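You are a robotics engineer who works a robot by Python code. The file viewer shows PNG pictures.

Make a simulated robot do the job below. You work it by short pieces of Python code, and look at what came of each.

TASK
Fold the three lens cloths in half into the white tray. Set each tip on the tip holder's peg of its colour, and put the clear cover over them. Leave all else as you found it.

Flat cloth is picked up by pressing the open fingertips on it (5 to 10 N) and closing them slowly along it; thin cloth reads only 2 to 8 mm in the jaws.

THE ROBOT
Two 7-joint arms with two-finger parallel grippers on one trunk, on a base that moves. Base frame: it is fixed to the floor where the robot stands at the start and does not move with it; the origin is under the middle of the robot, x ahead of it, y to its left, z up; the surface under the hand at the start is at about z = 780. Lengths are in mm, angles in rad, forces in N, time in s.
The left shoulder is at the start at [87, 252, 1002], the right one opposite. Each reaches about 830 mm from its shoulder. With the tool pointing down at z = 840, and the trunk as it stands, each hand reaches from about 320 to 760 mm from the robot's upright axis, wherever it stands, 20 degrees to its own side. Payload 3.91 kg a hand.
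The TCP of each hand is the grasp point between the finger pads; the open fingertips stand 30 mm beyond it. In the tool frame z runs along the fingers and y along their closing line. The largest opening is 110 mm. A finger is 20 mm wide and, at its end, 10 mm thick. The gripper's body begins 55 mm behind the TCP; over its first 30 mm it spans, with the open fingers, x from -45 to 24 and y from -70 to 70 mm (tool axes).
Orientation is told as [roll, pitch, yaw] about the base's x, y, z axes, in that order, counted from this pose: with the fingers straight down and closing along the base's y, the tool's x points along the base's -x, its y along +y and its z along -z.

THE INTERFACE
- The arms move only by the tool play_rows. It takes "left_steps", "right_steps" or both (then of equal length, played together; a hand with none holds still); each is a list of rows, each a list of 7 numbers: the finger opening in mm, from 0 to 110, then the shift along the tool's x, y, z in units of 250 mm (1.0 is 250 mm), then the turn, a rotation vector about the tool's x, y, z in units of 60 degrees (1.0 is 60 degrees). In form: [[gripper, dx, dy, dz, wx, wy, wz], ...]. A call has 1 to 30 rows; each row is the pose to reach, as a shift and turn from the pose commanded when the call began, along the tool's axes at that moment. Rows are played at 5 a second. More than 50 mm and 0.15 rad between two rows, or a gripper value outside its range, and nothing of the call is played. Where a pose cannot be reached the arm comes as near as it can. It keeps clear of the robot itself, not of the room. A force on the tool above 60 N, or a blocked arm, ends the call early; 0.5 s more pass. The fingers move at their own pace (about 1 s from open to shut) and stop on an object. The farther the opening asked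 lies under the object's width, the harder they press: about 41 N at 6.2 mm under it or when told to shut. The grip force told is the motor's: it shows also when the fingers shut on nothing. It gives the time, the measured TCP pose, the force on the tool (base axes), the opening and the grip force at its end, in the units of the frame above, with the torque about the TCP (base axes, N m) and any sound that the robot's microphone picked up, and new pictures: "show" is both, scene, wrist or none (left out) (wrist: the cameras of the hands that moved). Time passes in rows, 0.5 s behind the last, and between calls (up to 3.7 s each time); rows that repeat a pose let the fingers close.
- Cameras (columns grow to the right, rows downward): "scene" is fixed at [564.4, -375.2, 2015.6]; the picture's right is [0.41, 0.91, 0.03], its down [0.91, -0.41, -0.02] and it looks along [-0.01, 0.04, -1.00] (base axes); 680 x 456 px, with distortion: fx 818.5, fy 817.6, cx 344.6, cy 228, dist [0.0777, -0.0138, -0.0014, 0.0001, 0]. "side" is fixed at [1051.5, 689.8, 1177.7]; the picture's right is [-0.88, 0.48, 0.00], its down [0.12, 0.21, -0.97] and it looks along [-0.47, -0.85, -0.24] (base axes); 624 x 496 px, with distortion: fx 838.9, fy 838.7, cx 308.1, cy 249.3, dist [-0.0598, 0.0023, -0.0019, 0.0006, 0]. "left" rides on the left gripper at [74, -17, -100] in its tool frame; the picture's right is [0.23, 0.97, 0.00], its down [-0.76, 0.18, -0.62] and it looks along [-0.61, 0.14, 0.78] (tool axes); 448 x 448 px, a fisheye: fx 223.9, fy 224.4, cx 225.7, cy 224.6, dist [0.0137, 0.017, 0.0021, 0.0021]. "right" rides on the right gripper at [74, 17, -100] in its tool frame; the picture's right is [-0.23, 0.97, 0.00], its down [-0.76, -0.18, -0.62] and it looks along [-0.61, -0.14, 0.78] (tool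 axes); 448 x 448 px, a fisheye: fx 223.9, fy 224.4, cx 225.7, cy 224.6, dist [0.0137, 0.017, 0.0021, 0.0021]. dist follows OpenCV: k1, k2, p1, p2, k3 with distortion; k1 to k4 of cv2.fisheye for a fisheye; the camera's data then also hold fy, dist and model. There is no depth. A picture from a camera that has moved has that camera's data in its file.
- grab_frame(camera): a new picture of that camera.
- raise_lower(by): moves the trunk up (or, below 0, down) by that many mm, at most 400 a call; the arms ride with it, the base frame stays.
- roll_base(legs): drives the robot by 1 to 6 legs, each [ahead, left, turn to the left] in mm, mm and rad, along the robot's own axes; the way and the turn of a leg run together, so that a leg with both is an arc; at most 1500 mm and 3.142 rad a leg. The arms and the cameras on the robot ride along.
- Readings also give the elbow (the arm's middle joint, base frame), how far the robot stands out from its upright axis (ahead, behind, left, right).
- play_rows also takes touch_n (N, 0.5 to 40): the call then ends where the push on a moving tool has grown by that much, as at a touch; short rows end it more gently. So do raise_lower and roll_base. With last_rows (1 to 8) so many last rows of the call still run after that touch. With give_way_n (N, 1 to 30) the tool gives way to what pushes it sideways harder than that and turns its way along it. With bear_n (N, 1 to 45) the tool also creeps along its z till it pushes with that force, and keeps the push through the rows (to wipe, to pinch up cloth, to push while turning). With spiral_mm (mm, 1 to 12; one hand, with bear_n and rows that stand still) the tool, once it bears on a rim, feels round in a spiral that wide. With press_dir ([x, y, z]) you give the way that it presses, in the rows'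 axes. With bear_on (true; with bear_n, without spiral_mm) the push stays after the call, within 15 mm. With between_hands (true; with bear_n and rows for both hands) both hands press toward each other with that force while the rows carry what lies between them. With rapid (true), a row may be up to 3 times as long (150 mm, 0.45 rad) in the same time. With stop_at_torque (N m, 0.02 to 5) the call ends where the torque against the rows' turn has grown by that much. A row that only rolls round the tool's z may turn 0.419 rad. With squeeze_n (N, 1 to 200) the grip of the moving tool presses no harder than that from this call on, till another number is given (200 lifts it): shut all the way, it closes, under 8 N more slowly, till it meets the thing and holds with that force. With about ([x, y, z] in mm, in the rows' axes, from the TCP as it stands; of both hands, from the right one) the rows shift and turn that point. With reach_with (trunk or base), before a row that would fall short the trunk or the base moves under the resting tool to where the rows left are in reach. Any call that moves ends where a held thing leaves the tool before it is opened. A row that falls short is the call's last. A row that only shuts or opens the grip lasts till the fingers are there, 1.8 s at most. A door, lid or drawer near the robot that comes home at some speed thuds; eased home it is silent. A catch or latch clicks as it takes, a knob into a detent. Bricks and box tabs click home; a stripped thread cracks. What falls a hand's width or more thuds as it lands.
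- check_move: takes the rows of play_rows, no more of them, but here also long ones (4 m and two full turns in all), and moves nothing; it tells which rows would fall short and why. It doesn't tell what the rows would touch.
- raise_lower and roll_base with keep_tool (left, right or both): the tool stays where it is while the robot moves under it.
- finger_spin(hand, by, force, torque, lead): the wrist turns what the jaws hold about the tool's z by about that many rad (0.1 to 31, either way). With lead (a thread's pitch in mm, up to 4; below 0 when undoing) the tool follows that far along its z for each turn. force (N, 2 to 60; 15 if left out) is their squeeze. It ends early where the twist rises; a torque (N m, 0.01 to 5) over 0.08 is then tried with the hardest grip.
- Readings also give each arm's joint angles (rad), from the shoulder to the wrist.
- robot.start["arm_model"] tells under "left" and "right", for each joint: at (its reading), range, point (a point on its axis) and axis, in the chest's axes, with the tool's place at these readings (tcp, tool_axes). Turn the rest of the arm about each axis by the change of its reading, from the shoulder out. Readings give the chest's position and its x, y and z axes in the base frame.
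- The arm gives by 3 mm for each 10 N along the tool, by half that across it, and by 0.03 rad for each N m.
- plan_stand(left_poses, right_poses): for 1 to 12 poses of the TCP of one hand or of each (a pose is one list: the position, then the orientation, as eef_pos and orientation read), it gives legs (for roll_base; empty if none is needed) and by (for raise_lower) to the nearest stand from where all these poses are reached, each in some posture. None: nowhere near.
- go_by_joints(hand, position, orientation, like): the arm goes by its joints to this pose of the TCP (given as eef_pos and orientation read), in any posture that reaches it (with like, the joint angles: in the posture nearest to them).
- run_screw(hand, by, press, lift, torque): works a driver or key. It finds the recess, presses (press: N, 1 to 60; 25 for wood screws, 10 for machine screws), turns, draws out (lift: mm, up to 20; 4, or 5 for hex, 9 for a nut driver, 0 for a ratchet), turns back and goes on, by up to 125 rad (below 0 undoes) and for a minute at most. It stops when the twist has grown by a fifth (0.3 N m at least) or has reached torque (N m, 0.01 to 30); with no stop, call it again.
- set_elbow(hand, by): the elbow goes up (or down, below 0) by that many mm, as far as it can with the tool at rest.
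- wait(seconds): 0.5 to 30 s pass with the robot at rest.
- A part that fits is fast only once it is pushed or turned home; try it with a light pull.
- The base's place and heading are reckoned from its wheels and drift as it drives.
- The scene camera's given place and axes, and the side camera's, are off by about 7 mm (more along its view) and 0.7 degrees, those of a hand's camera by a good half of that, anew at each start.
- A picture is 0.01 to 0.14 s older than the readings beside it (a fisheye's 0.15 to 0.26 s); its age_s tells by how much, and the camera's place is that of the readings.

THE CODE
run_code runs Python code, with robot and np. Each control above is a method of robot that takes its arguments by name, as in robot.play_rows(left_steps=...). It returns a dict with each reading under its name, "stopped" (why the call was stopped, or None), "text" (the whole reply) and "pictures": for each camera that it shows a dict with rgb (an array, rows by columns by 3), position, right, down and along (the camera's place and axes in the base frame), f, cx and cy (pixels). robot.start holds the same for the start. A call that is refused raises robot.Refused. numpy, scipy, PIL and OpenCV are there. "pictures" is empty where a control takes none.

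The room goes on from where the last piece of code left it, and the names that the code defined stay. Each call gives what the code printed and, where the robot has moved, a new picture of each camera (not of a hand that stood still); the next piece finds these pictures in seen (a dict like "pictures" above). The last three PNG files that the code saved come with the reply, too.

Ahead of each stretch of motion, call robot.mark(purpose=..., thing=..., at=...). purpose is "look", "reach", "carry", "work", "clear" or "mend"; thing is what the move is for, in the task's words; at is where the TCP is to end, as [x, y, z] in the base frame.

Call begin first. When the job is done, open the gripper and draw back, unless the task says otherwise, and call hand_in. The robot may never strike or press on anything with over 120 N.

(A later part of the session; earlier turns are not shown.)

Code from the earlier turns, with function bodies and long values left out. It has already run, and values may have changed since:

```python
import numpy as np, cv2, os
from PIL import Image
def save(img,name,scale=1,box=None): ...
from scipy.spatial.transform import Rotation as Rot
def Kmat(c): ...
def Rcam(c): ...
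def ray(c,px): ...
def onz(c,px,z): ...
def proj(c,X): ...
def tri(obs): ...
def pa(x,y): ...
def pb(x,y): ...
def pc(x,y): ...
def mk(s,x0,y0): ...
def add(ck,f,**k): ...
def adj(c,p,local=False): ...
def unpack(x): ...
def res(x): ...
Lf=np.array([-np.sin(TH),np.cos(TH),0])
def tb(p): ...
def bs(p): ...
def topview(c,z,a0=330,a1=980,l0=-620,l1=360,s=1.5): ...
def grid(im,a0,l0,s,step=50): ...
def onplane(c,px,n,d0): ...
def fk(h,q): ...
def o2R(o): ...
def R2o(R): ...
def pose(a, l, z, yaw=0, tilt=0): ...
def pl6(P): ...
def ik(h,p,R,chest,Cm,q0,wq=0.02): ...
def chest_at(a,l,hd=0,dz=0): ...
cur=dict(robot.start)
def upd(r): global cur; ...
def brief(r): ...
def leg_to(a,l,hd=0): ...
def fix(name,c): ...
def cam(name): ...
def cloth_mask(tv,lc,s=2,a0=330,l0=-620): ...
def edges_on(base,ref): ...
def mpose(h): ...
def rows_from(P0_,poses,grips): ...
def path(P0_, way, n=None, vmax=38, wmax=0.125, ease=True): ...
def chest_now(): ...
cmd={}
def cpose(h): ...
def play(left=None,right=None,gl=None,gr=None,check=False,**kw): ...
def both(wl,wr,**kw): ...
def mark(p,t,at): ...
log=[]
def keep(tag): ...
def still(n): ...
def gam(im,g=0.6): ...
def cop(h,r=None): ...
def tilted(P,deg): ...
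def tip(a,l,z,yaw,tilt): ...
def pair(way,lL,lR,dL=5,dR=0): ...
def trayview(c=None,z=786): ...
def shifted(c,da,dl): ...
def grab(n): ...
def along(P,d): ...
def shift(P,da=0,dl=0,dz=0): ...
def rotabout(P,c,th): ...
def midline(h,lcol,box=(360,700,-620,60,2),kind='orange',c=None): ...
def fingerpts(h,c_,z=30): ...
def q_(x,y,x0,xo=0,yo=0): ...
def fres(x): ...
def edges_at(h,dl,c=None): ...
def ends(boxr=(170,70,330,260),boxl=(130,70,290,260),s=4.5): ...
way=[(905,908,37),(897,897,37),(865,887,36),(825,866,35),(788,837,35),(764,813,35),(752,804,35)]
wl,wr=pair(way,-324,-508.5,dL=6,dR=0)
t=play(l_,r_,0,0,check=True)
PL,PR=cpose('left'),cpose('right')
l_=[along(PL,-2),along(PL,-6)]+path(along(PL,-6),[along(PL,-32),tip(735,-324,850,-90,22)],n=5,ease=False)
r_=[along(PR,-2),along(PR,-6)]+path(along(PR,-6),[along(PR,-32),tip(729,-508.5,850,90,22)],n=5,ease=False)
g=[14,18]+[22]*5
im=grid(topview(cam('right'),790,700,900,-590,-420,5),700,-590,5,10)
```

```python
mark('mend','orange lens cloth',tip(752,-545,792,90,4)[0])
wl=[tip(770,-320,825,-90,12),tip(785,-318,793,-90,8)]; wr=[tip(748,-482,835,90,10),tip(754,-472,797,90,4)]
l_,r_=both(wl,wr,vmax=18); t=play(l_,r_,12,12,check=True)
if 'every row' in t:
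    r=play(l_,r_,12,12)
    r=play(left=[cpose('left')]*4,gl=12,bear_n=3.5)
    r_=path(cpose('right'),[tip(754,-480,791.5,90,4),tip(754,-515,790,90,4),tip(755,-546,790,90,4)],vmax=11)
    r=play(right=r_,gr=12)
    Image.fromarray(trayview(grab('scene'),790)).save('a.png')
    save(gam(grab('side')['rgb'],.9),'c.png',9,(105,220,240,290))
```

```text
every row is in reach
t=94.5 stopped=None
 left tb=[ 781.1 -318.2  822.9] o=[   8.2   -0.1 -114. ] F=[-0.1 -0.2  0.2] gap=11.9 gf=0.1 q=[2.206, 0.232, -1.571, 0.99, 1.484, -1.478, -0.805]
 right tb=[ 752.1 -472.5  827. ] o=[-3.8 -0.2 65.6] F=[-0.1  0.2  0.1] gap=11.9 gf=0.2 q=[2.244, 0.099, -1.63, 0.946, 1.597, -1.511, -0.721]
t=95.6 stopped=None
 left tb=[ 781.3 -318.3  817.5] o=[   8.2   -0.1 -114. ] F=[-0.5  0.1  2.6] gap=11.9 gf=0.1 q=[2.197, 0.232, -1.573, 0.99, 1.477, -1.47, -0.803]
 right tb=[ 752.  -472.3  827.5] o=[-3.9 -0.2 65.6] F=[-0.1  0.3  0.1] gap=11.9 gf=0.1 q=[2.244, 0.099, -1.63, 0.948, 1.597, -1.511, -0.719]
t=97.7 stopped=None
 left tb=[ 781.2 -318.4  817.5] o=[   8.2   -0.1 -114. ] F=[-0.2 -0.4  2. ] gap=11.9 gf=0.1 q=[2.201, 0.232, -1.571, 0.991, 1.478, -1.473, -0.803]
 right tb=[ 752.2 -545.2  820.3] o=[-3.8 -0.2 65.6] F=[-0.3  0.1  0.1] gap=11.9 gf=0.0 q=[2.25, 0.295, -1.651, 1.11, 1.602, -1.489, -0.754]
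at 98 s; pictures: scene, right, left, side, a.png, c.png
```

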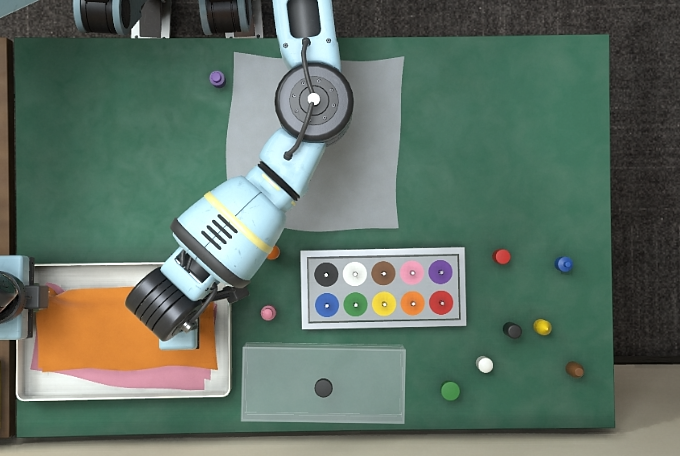

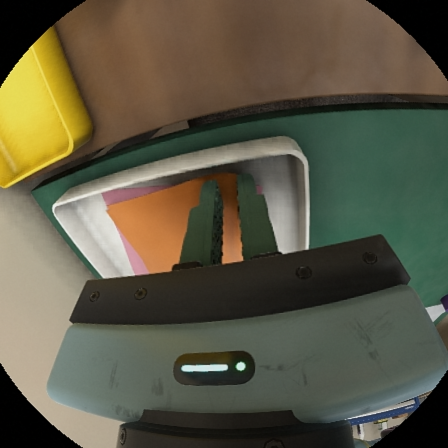

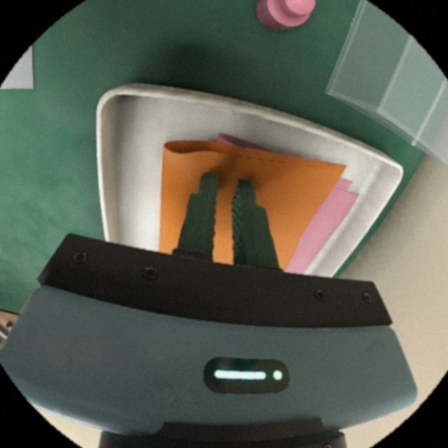

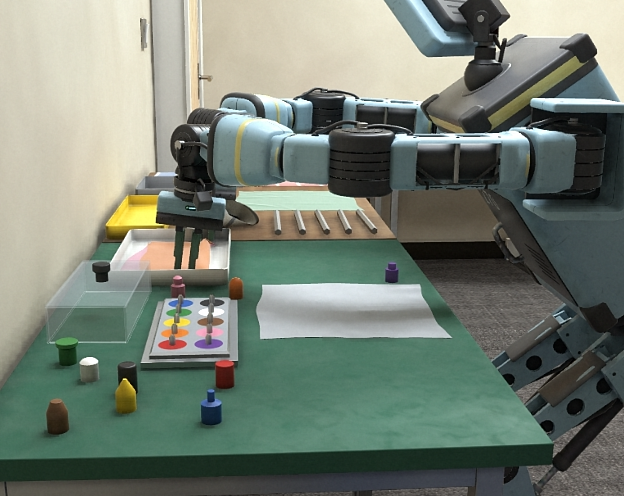

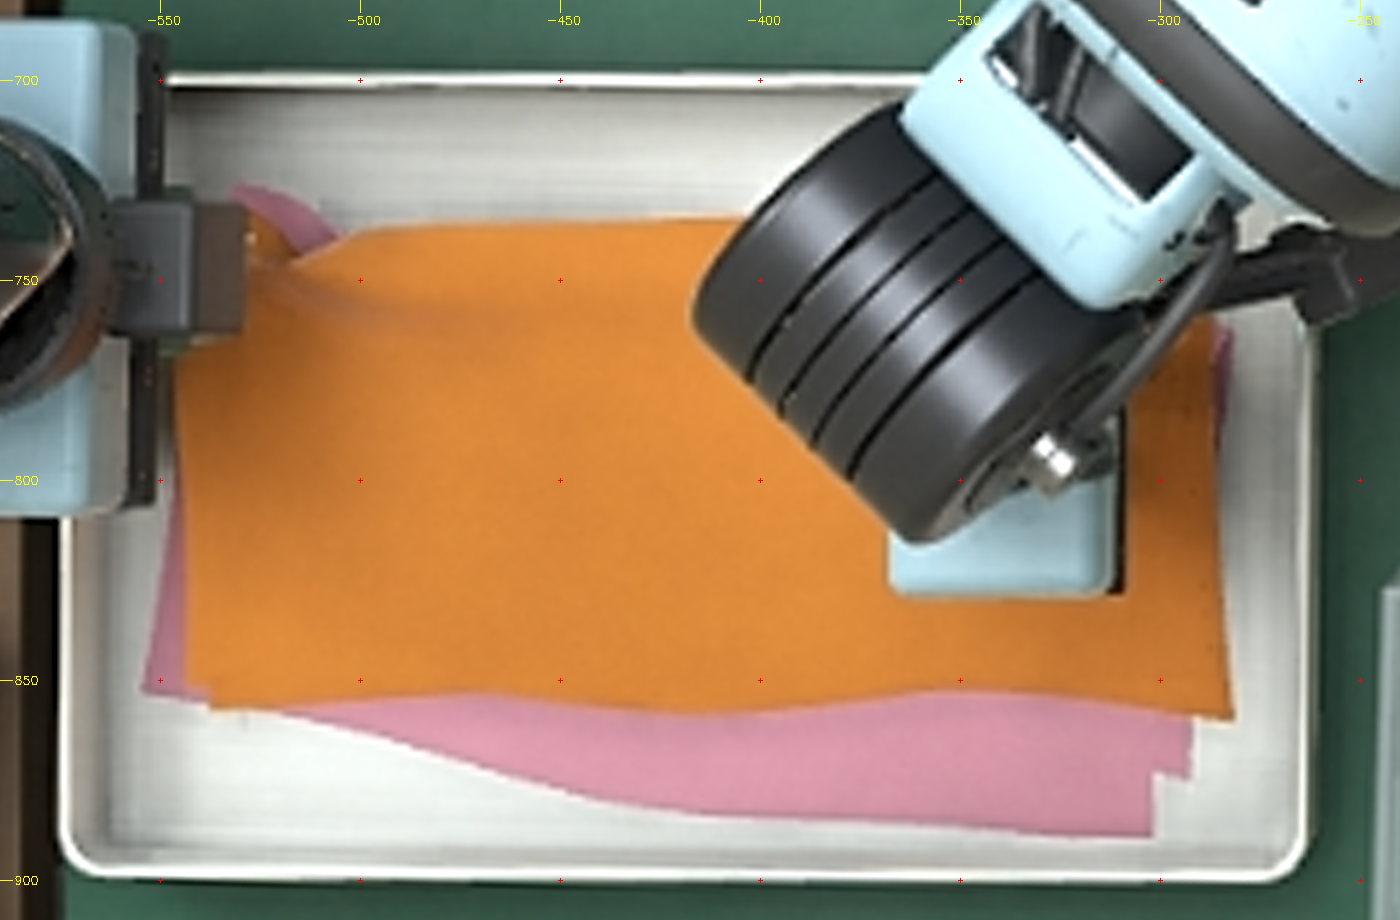

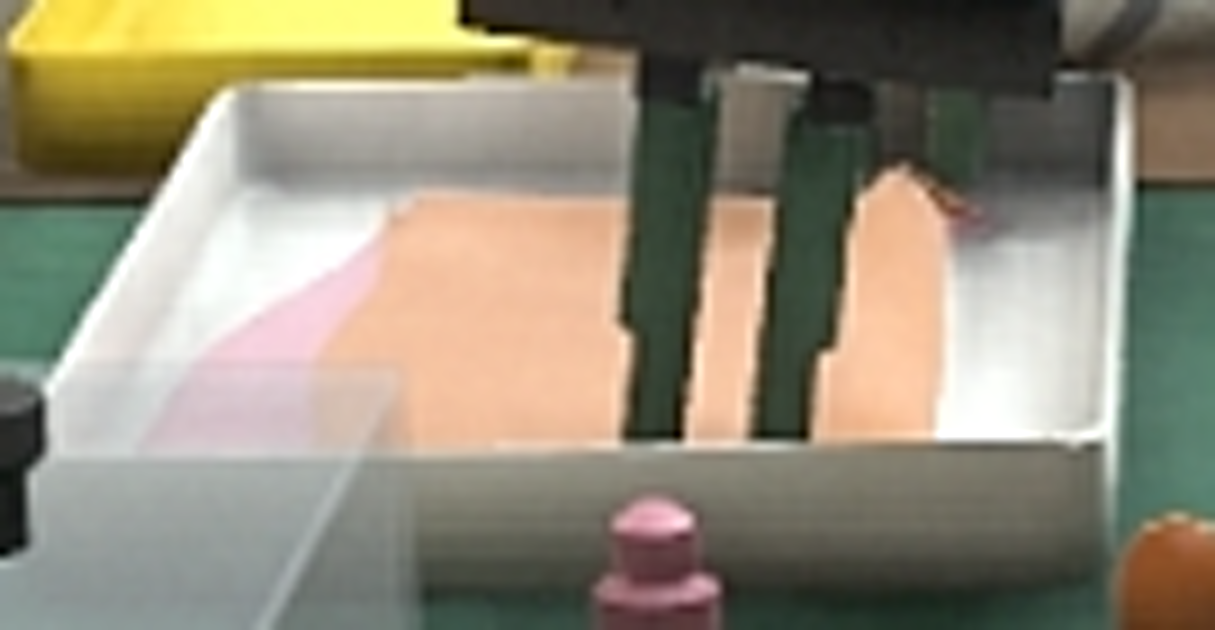

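```python
keep('smoothed 2'); cmd.clear()
mark('clear','orange lens cloth',bs([560,-423,890]))
PL,PR=cpose('left'),cpose('right')
l_,r_=both([shift(PL,-4,0,28),pose(700,-316,885,-90,3),pose(545,-315,890,-90,.4)],[shift(PR,-2,0,28),pose(690,-537,885,90,2),pose(540,-531,890,90,-.5)],vmax=36)
g=[12,12]+[48]*(len(l_)-2)
r=play(l_,r_,g,g)
Image.fromarray(trayview(grab('scene'),790)).save('a.png')
save(gam(grab('side')['rgb'],.9),'c.png',9,(105,220,240,290))
mark('reach','grey lens cloth',bs([525,-135,812]))
r=upd(robot.roll_base(legs=[leg_to(80,-137)])); cmd.clear(); brief(r); print(tb(list(r['robot x, y, heading'][:2])+[0]),r['robot x, y, heading'])
```

```text
t=99.9 stopped=None
 left tb=[ 545.8 -315.   889.8] o=[   0.4   -0.1 -114.4] F=[ 0.  -0.3  0.1] gap=47.9 gf=0.0 q=[2.314, 0.583, -1.464, 1.997, 1.728, -1.682, -0.147]
 right tb=[ 540.  -531.9  889.2] o=[ 0.3  0.2 65.6] F=[-0.   0.3  0. ] gap=47.9 gf=0.1 q=[2.412, 0.562, -1.578, 1.997, 1.789, -1.599, -0.133]
t=103.1 stopped=None
 left tb=[537.  -26.1 890.1] o=[   0.3   -0.1 -114.4] F=[-0.2 -0.2  0. ] gap=47.9 gf=0.1 q=[2.313, 0.583, -1.463, 1.995, 1.73, -1.682, -0.147]
 right tb=[ 531.1 -242.7  888.9] o=[ 0.4  0.2 65.6] F=[-0.   0.1 -0.1] gap=47.9 gf=0.1 q=[2.412, 0.56, -1.578, 1.993, 1.789, -1.599, -0.134]
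[  84.35 -135.97    0.  ] [21.2, -158.6, -0.421]
at 103 s; pictures: scene, right, left, side, a.png, c.png
```

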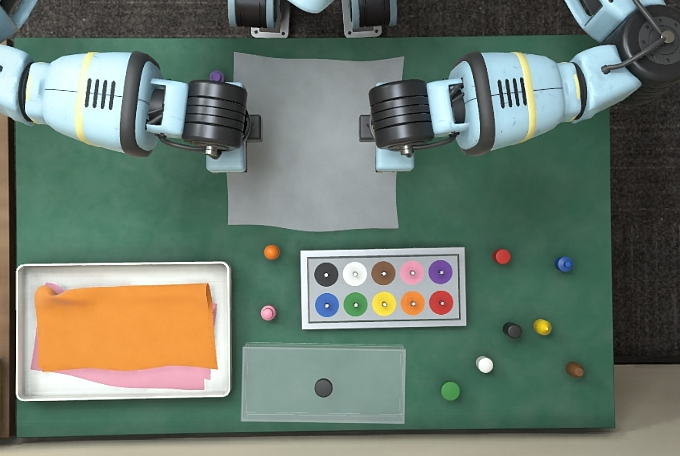

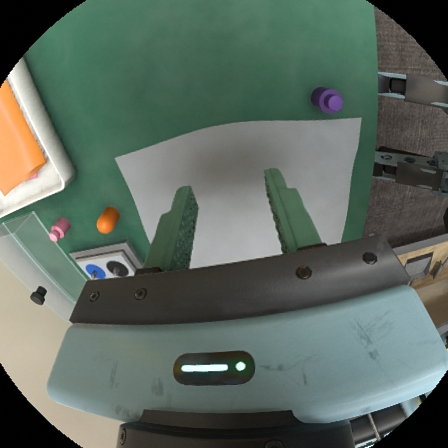

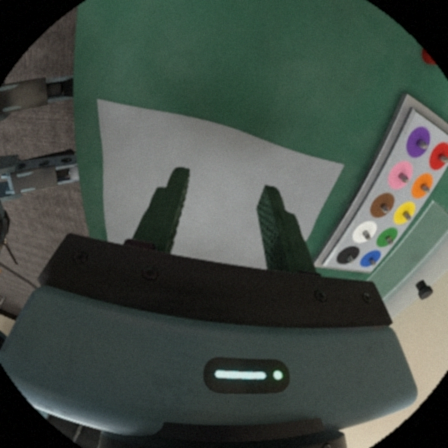

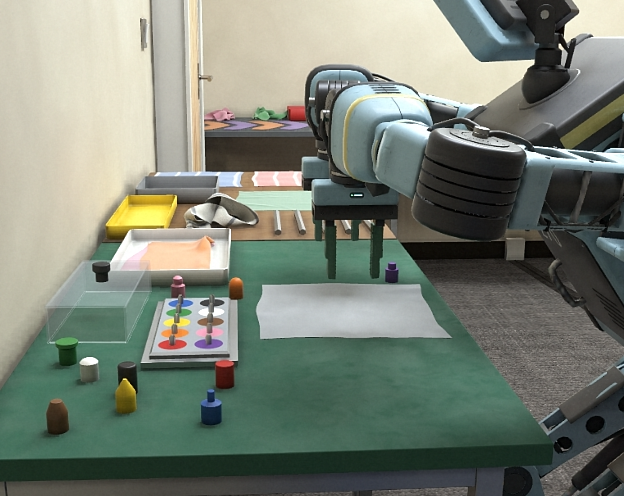

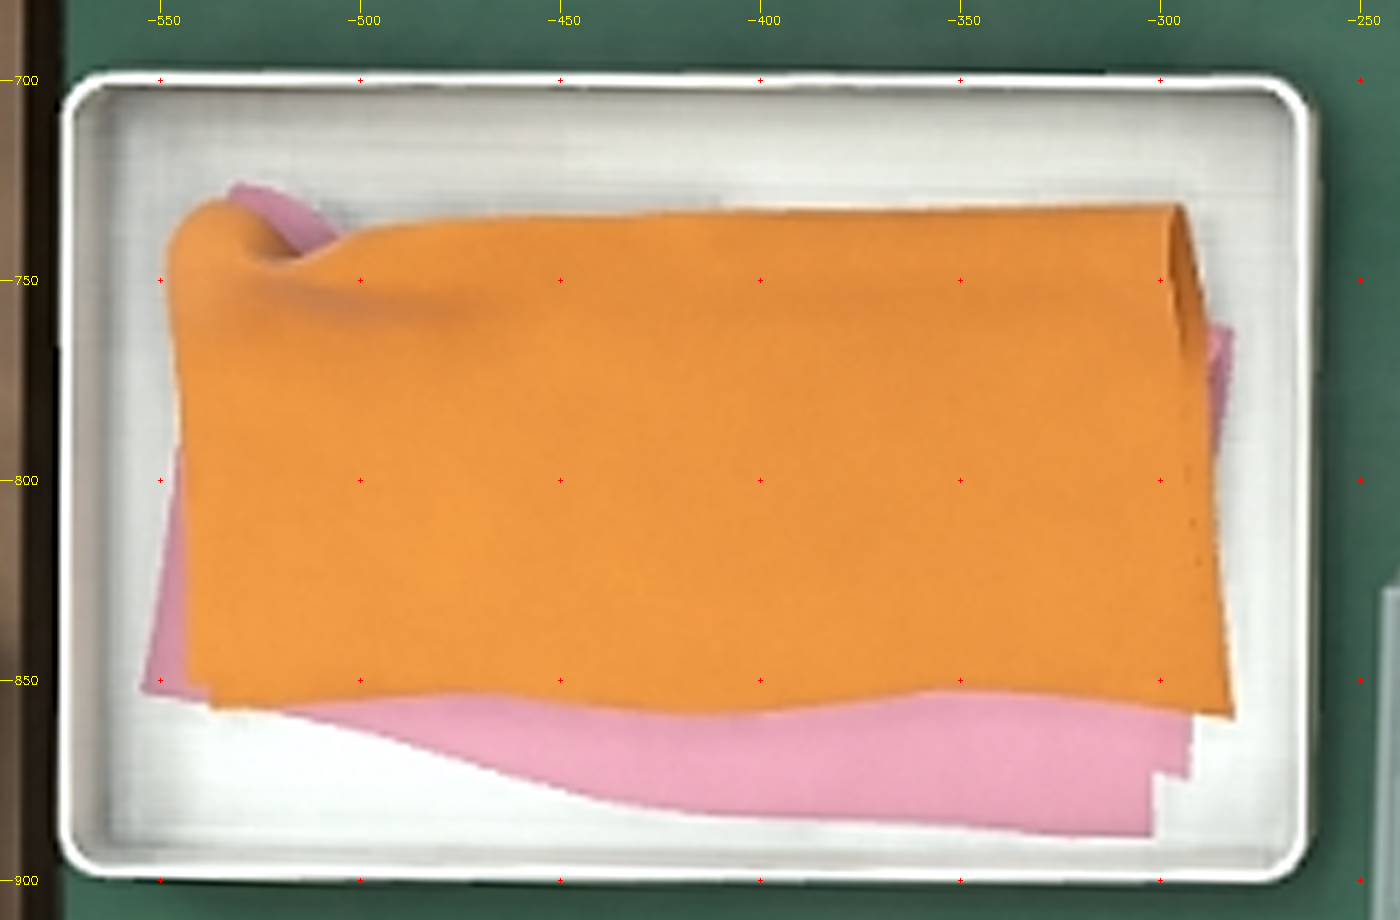

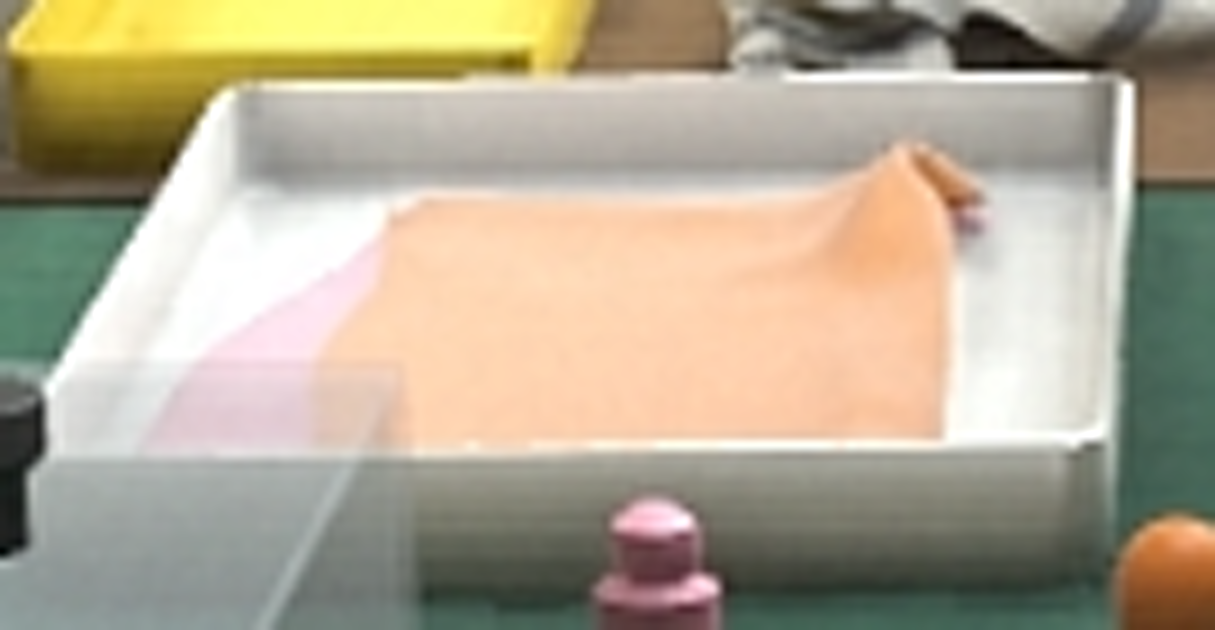

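```python
keep('hover grey')
def edges2(h,l,z,c=None,ac=523):
    c=c or cam(h); aa=np.arange(ac-150,ac+150,.25)
    uv=proj(c,bs(np.c_[aa,np.full_like(aa,l),np.full_like(aa,z)])).astype(np.float32)
    v=cv2.remap(c['rgb'],uv[:,0:1],uv[:,1:2],cv2.INTER_LINEAR)[:,0].astype(float)
    d=np.gradient(cv2.GaussianBlur(v[:,0:1],(0,0),4).ravel())
    n=aa[10+np.argmax(d[10:200])]; f=aa[-200+np.argmin(d[-200:-10])]
    return l,float(n),float(f),float((n+f)/2)
print([edges2('left',l,781) for l in(-15,-28,-45)]); print([edges2('right',l,779.3) for l in(-250,-240,-225)])
box=(360,700,-330,60,1.8)
ref0=topview(fix('scene',log[0][1]['scene']),782,*box)
Image.fromarray(gam(np.hstack([edges_on(grid(topview(cam(h),z,*box),360,-330,1.8),ref0) for h,z in(('right',779.3),('left',781))]),.8)).save('a.png')
```

```text
[(-15, 404.0, 664.0, 534.0), (-28, 405.5, 663.75, 534.625), (-45, 407.25, 663.5, 535.375)]
[(-250, 388.25, 648.75, 518.5), (-240, 389.5, 649.0, 519.25), (-225, 391.0, 649.5, 520.25)]
at 103 s; pictures: a.png
```

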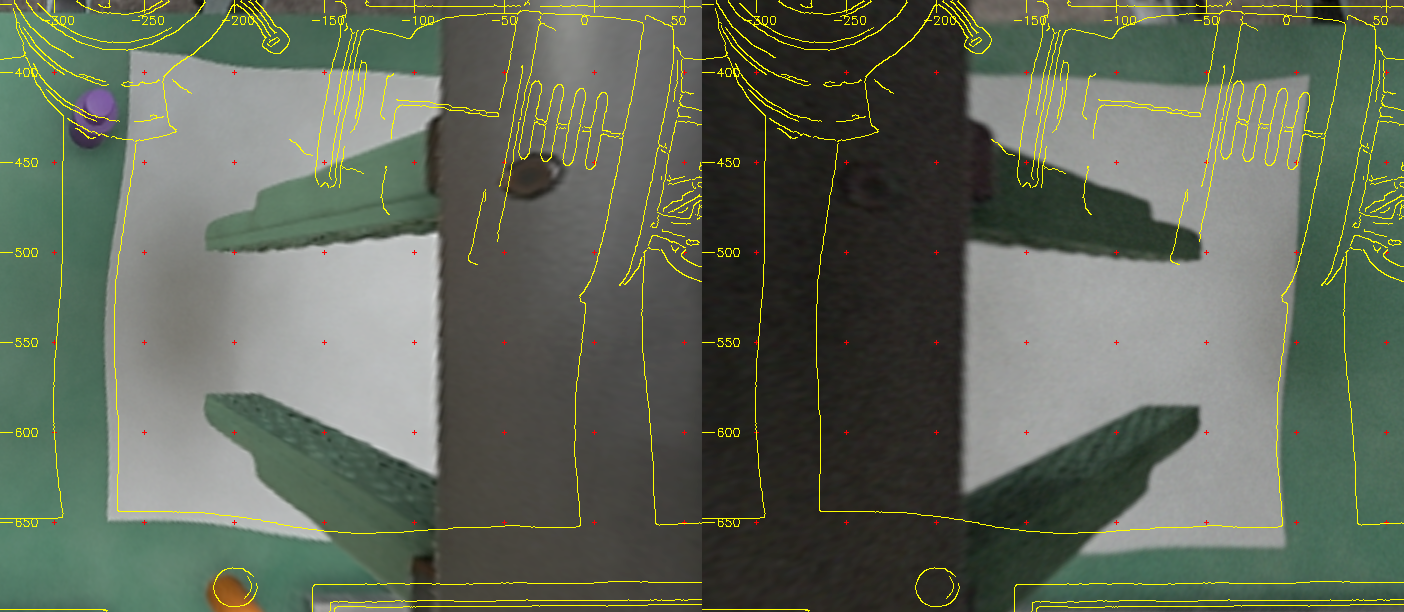

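```python
mark('reach','grey lens cloth',bs([528,-136,810]))
l_,r_=both([pose(535,-27,813,-92.8,.15)],[pose(519.5,-245,811.5,87.2,-.65)],vmax=26)
r=play(l_,r_,48,48)
r=play(*still(4),48,48,bear_n=9); print(cop('left'),cop('right'))
for h,sg in(('left',1),('right',-1)): print(h,[edges_at(h,sg*d,grab(h)) for d in(-10,0,8)])
```

```text
t=104.6 stopped=None
 left tb=[534.7 -26.6 812.9] o=[   0.3    0.  -117.1] F=[-0.1 -0.4  0.1] gap=47.9 gf=0.1 q=[2.185, 0.59, -1.559, 2.03, 1.564, -1.581, -0.18]
 right tb=[ 519.2 -244.8  811.9] o=[ 0.5 -0.1 63.1] F=[-0.1 -0.   0.1] gap=47.9 gf=0.0 q=[2.29, 0.581, -1.677, 2.07, 1.623, -1.484, -0.042]
t=105.5 stopped=None
 left tb=[534.7 -26.4 810.6] o=[   0.4    0.  -117. ] F=[0.1 0.  8.5] gap=47.9 gf=0.0 q=[2.18, 0.59, -1.56, 2.03, 1.557, -1.58, -0.18]
 right tb=[ 519.4 -244.6  809.2] o=[ 0.4 -0.1 63. ] F=[ 0.3 -0.4  9.3] gap=47.9 gf=0.2 q=[2.281, 0.579, -1.679, 2.068, 1.616, -1.482, -0.042]
[-1.3 13.6  8.5] [-5.6 -6.7  9.3]
left [(np.float64(-128.5), np.float64(128.5), np.float64(0.0)), (np.float64(-130.2), np.float64(129.0), np.float64(-0.6)), (np.float64(-131.0), np.float64(129.0), np.float64(-1.0))]
right [(np.float64(-130.5), np.float64(128.2), np.float64(-1.1)), (np.float64(-131.2), np.float64(128.2), np.float64(-1.5)), (np.float64(-132.2), np.float64(128.2), np.float64(-2.0))]
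at 106 s; pictures: scene, right, left, side
```

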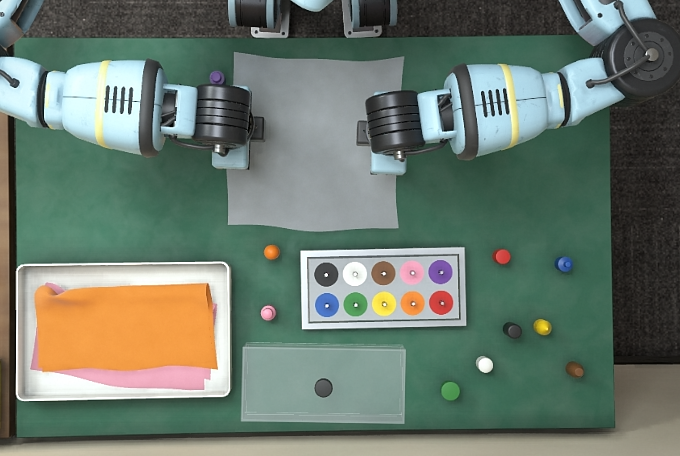

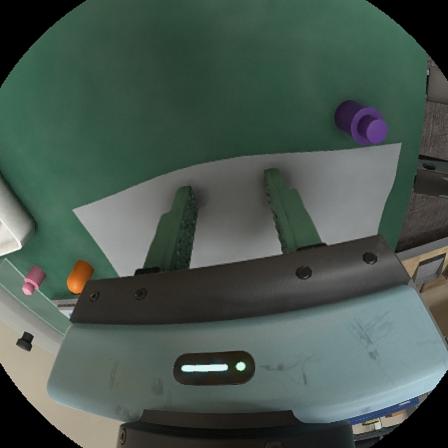

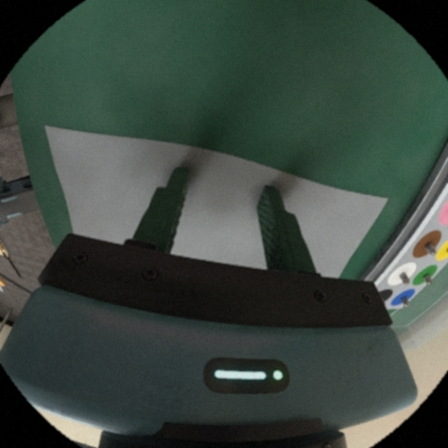

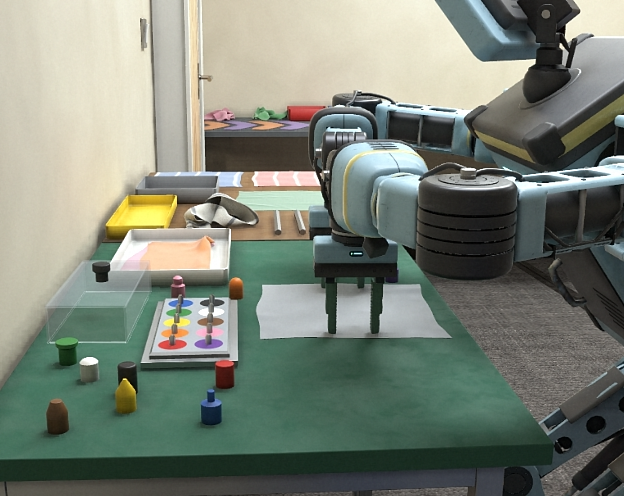

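```python
keep('press grey')
mark('work','grey lens cloth',bs([528,-136,810]))
g=[42,35,28,21,14,0,0]
PL,PR=tilted(cpose('left'),-.1),tilted(cpose('right'),-.2)
r=play([PL]*7,[PR]*7,g,g); cmd.clear(); print(cop('left'),cop('right'))
for h,sg in(('left',1),('right',-1)): print(h,[edges_at(h,sg*d,grab(h)) for d in(-10,0,8)])
ends((140,110,320,230),(140,110,320,230),4)
```

```text
t=112.0 stopped=None
 left tb=[534.9 -27.1 810.5] o=[   0.2    0.1 -117. ] F=[-0.4  0.2  8.6] gap=2.4 gf=9.4 q=[2.178, 0.586, -1.559, 2.025, 1.559, -1.581, -0.18]
 right tb=[ 519.8 -244.2  809.2] o=[ 0.5 -0.1 63. ] F=[2.3 1.5 8.8] gap=2.0 gf=40.7 q=[2.281, 0.579, -1.677, 2.065, 1.618, -1.484, -0.042]
[3.5 9.  8.6] [ 1.2 -8.4  8.8]
left [(np.float64(-110.8), np.float64(108.5), np.float64(-1.1)), (np.float64(-111.8), np.float64(108.8), np.float64(-1.5)), (np.float64(-112.8), np.float64(108.5), np.float64(-2.1))]
right [(np.float64(-110.8), np.float64(110.2), np.float64(-0.2)), (np.float64(-111.5), np.float64(110.0), np.float64(-0.8)), (np.float64(-112.5), np.float64(109.8), np.float64(-1.4))]
at 112 s; pictures: scene, right, left, side, b.png
```

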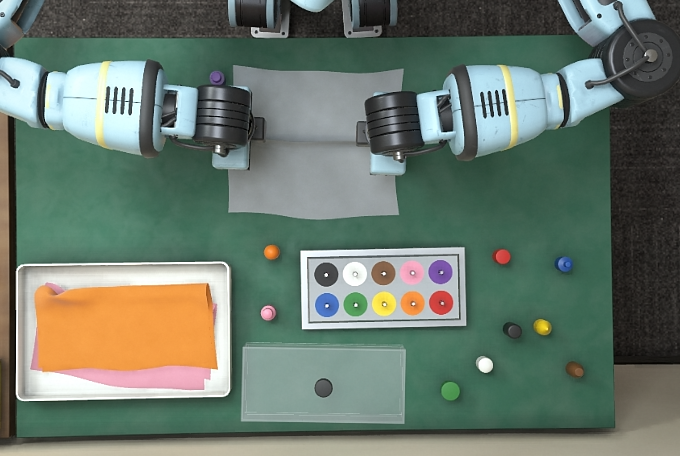

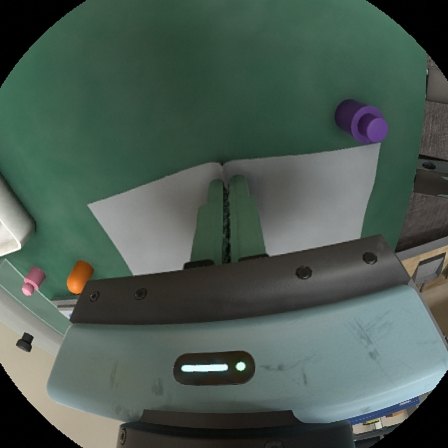

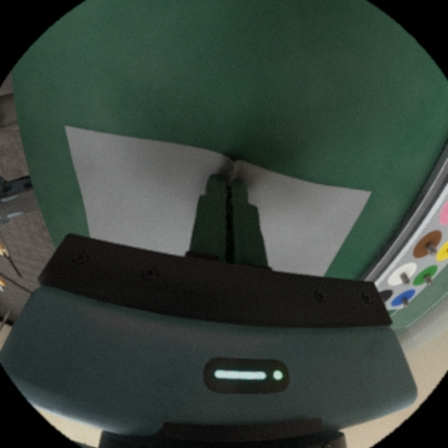

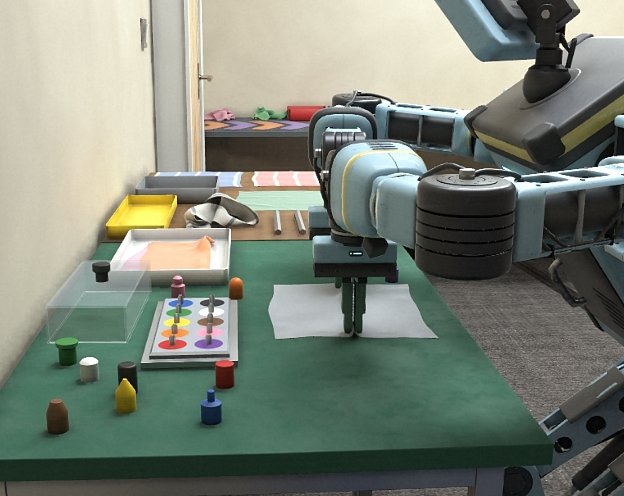

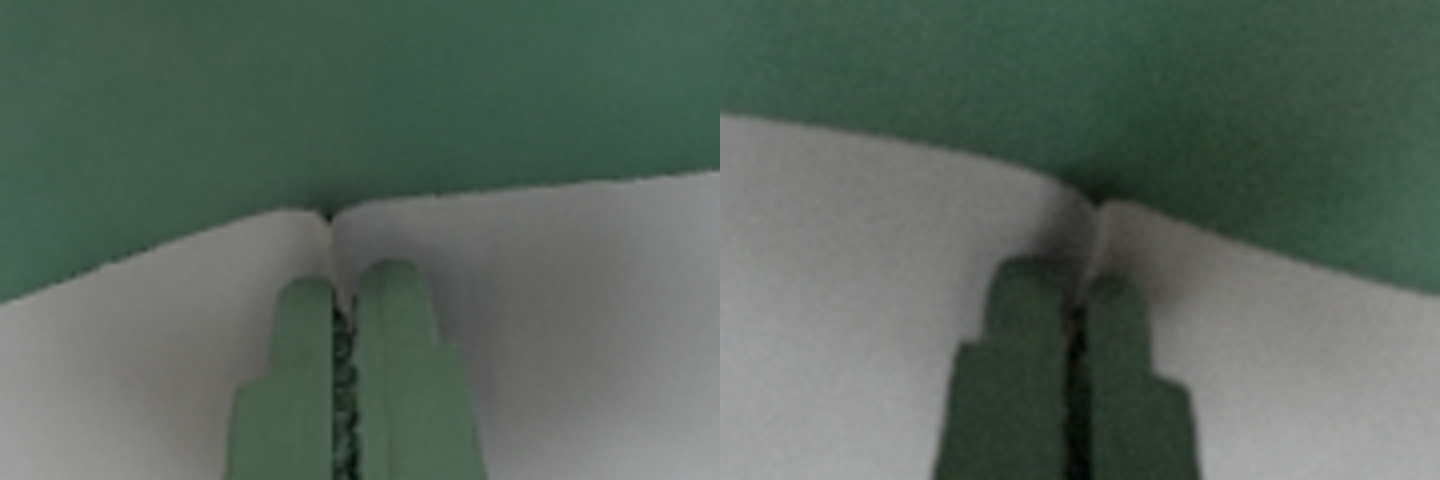

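```python
keep('pinch grey')
for h in('left','right'):
    p,R=mpose(h); cmd[h]=(p+[0,0,-2.6],R)
mark('carry','grey lens cloth',tip(755,-413,810,-90,35)[0])
wl=[pose(536,-23,850,-92.8),pose(545,-22,925,-92),pose(610,-24,980,-90,3),pose(670,-25,990,-90,8)]
wr=[pose(521,-240.2,849,87.2),pose(533,-239.2,924,88),pose(604.5,-241.3,979,90,3),pose(664.5,-242.3,989,90,8)]
l_,r_=both(wl,wr,vmax=24); print(len(l_))
t=play(l_,r_,0,0,check=True)
if 'every row' in t:
    r=play(l_,r_,0,0)
    if r['stopped'] is None:
        r=upd(robot.roll_base(legs=[leg_to(90,-415)])); cmd.clear(); brief(r); print(tb(list(r['robot x, y, heading'][:2])+[0]),r['robot x, y, heading'])
```

```text
13
every row is in reach
t=115.2 stopped=None
 left tb=[670.9 -23.8 988.2] o=[   7.6   -0.1 -114.3] F=[-0.2 -0.4 -0.1] gap=2.0 gf=9.9 q=[2.487, 0.412, -1.477, 1.422, 1.695, -1.747, -0.543]
 right tb=[ 664.9 -242.   986.7] o=[-7.7  0.1 65.9] F=[ 0.2  0.3 -0.2] gap=2.0 gf=40.8 q=[2.512, 0.396, -1.515, 1.436, 1.723, -1.717, -0.518]
t=118.7 stopped=None
 left tb=[ 675.3 -309.2  988.1] o=[   7.6   -0.1 -114.6] F=[-0.1 -0.5 -0.3] gap=2.0 gf=9.5 q=[2.487, 0.412, -1.477, 1.424, 1.695, -1.747, -0.541]
 right tb=[ 668.6 -527.5  986.8] o=[-7.7  0.1 65.6] F=[-0.   0.3 -0.2] gap=2.0 gf=41.1 q=[2.512, 0.396, -1.515, 1.438, 1.723, -1.719, -0.518]
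[  89.8 -422.3    0. ] [-91.2, -422.0, -0.43]
at 119 s; pictures: scene, right, left, side
```

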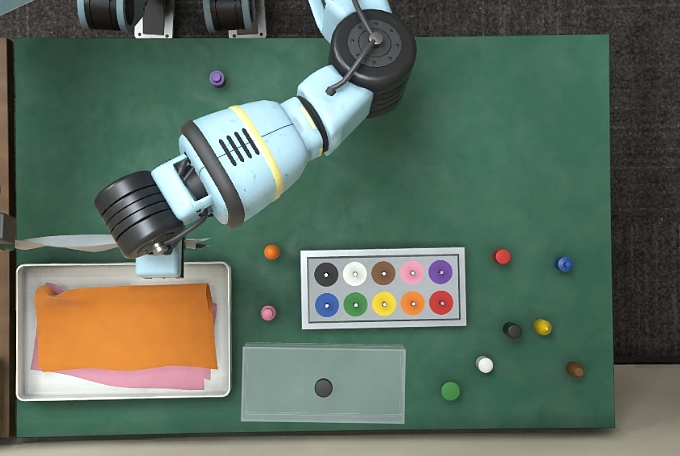

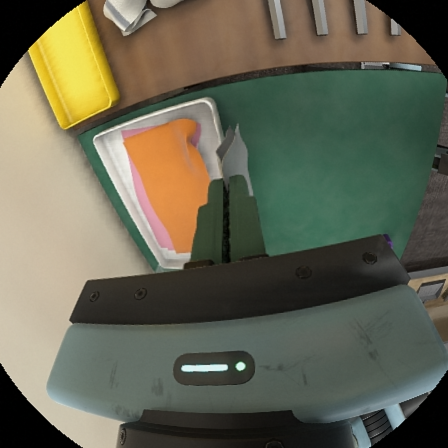

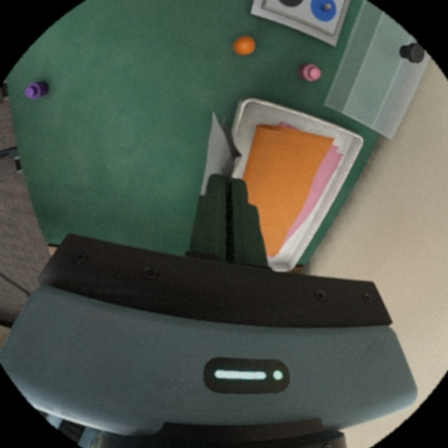

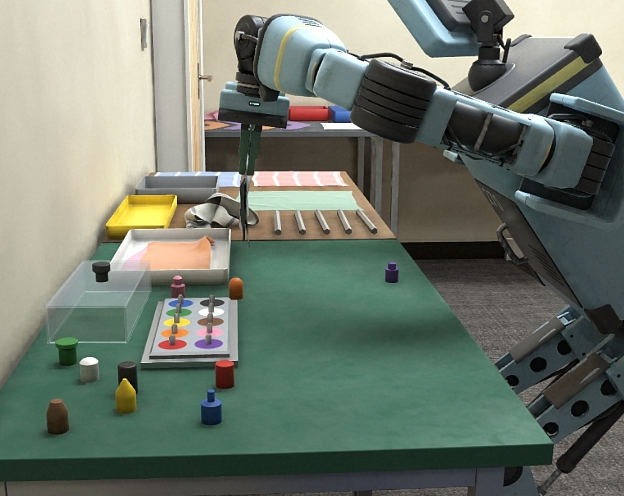

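```python
keep('before tray 3')
box=(660,950,-620,-180,1.6)
ref0=topview(fix('scene',log[0][1]['scene']),811,*box)
Image.fromarray(np.hstack([edges_on(grid(topview(cam(h),z,*box),660,-620,1.6),ref0) for h,z in(('right',809.3),('left',811))])).save('a.png')
```

```text
at 119 s; pictures: a.png
```

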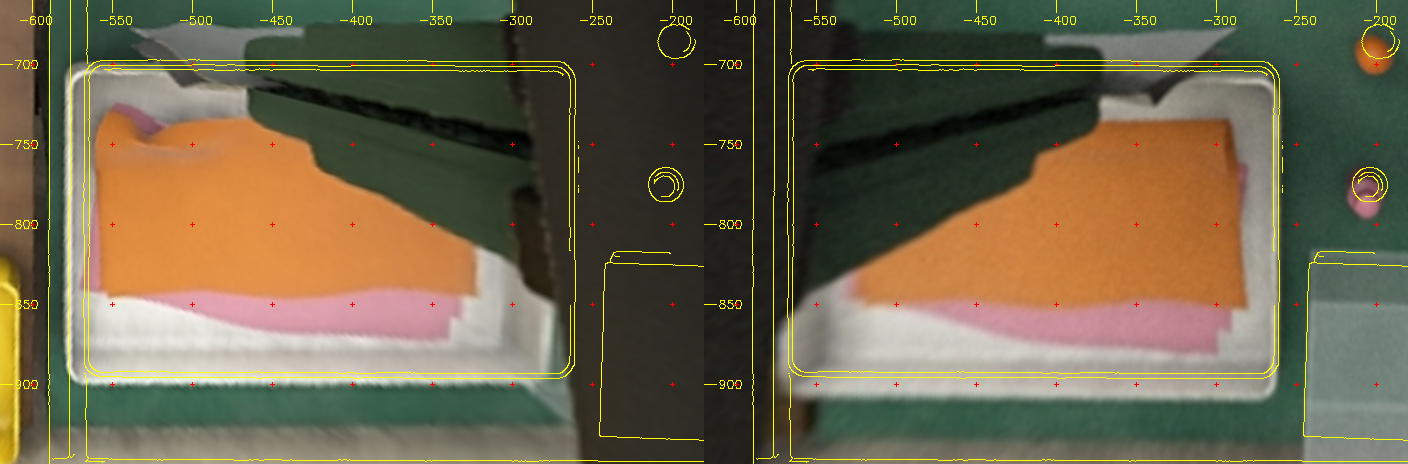

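```python
way=[(780,952,18),(865,935,29),(878,912,32),(862,894,33),(830,868,34),(790,838,35),(760,816,35),(743,807,35)]
wl,wr=pair(way[:3],-310.5,-528.3,dL=10,dR=3); l1,r1=both(wl,wr,vmax=28)
PL,PR=wl[-1],wr[-1]
wl,wr=pair(way[3:],-310.5,-528.3,dL=10,dR=3)
n=15; l2=path(PL,wl,n=n); r2=path(PR,wr,n=n)
l_,r_=l1+l2,r1+r2; print(len(l_))
t=play(l_,r_,0,0,check=True)
if 'every row' in t:
    r=play(l_,r_,0,0)
    Image.fromarray(trayview(grab('scene'),793)).save('a.png')
    ends((125,110,275,230),(200,110,350,230),5)
```

```text
25
every row is in reach
t=124.4 stopped=None
 left tb=[ 735.9 -311.3  832.8] o=[  34.9    0.2 -114.4] F=[ 0.2 -0.1 -0.2] gap=2.0 gf=9.4 q=[2.272, 0.492, -1.717, 1.677, 1.038, -1.257, -0.262]
 right tb=[ 728.1 -528.5  831.5] o=[-35.   -0.1  65.9] F=[-0.1  0.2 -0.3] gap=2.0 gf=40.5 q=[2.3, 0.476, -1.758, 1.696, 1.049, -1.236, -0.225]
at 124 s; pictures: scene, right, left, side, a.png, b.png
```

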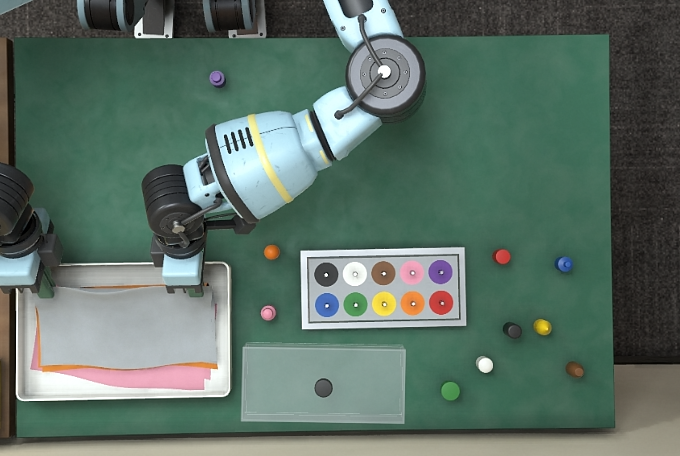

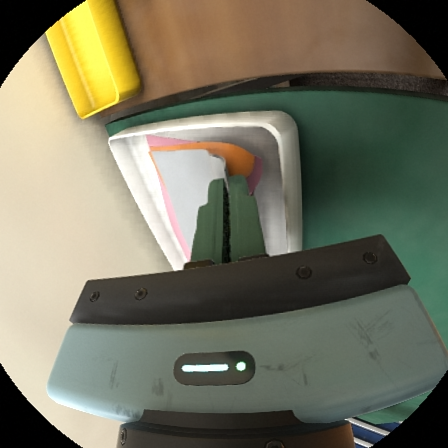

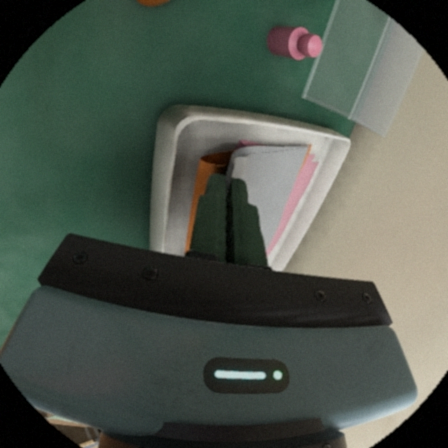

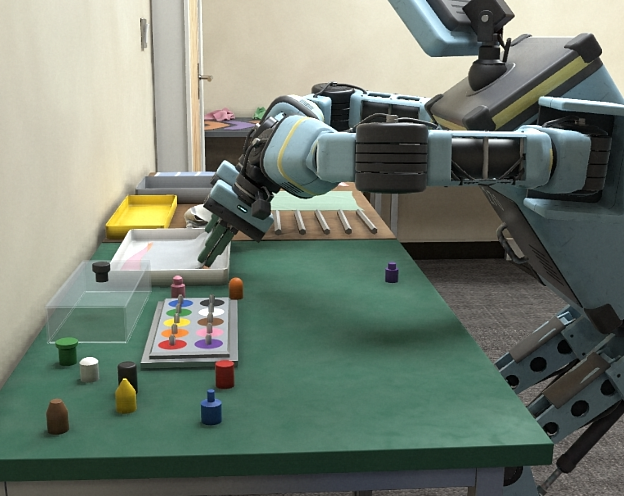

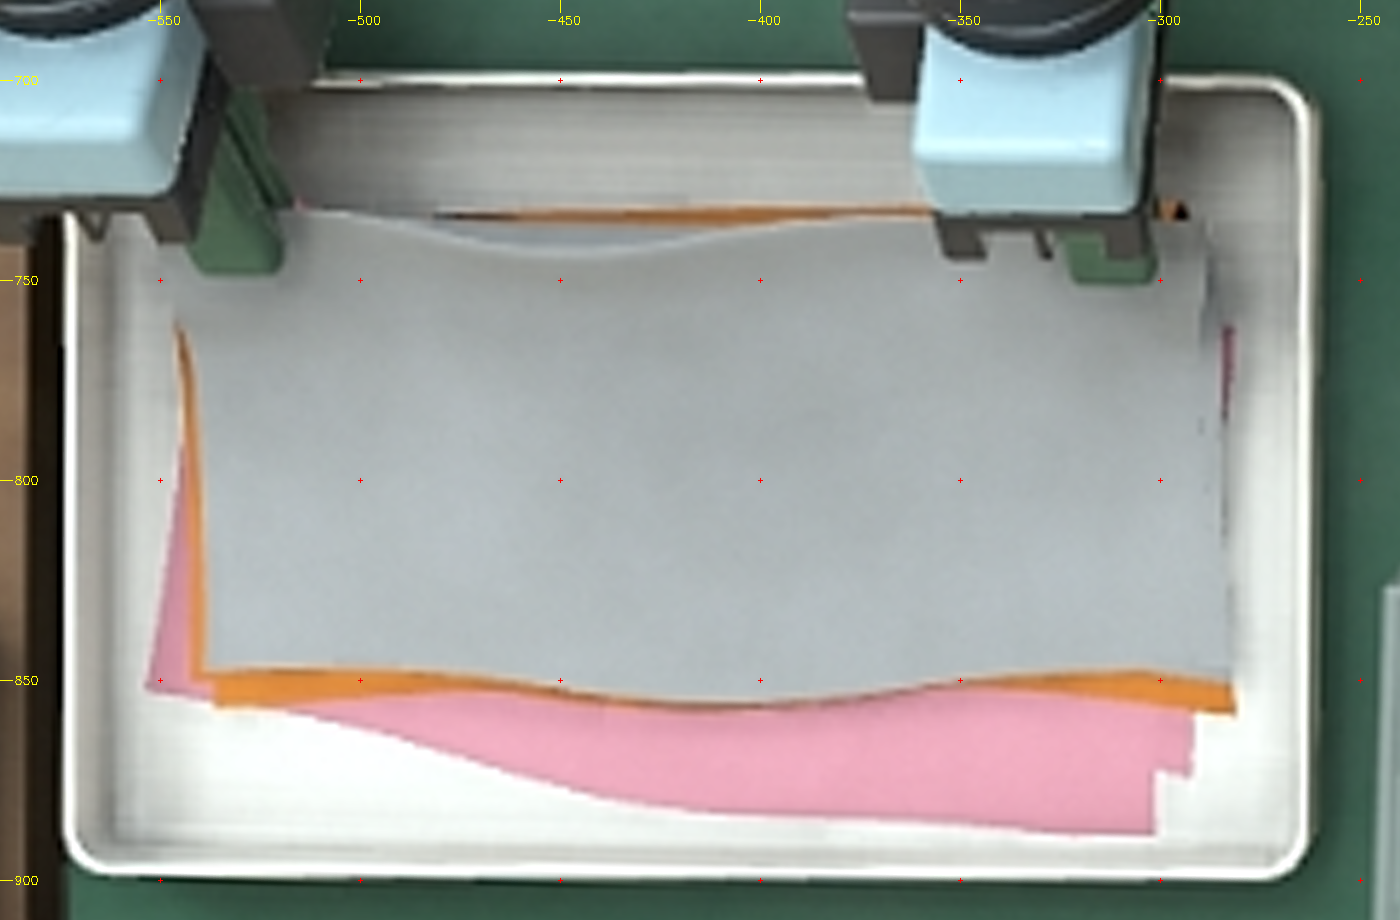

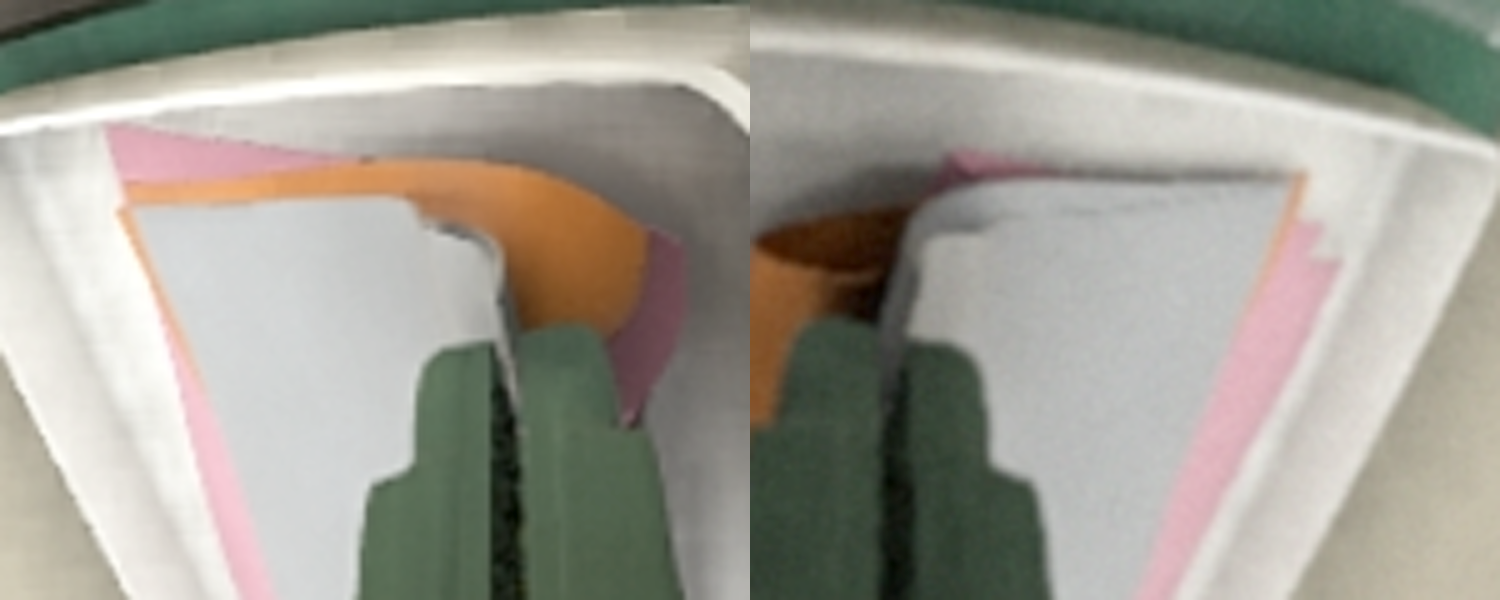

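```python
keep('laid 3')
c=cam('side')
im=cv2.resize(c['rgb'][100:496,400:624],None,fx=2.6,fy=2.6,interpolation=cv2.INTER_CUBIC)
x,y,h=cur['robot x, y, heading']; Rz=Rot.from_euler('z',h).as_matrix()
def rb(p): return np.array([x,y,0])+Rz@np.array(p,float)
def dr(p,col,txt=None):
    u=(proj(c,rb(p))-[400,100]+.5)*2.6-.5; cv2.circle(im,(int(u[0]),int(u[1])),2,col,-1)
    if txt: cv2.putText(im,txt,(int(u[0])+3,int(u[1])),0,.33,col,1)
for xx in range(50,400,50):
    for zz in range(450,1101,50): dr([xx,110,zz],(255,255,0),'%d,%d'%(xx,zz) if (xx%100==0 and zz%100==0) else None)
Image.fromarray(im).save('a.png')
```

```text
at 124 s; pictures: a.png
```

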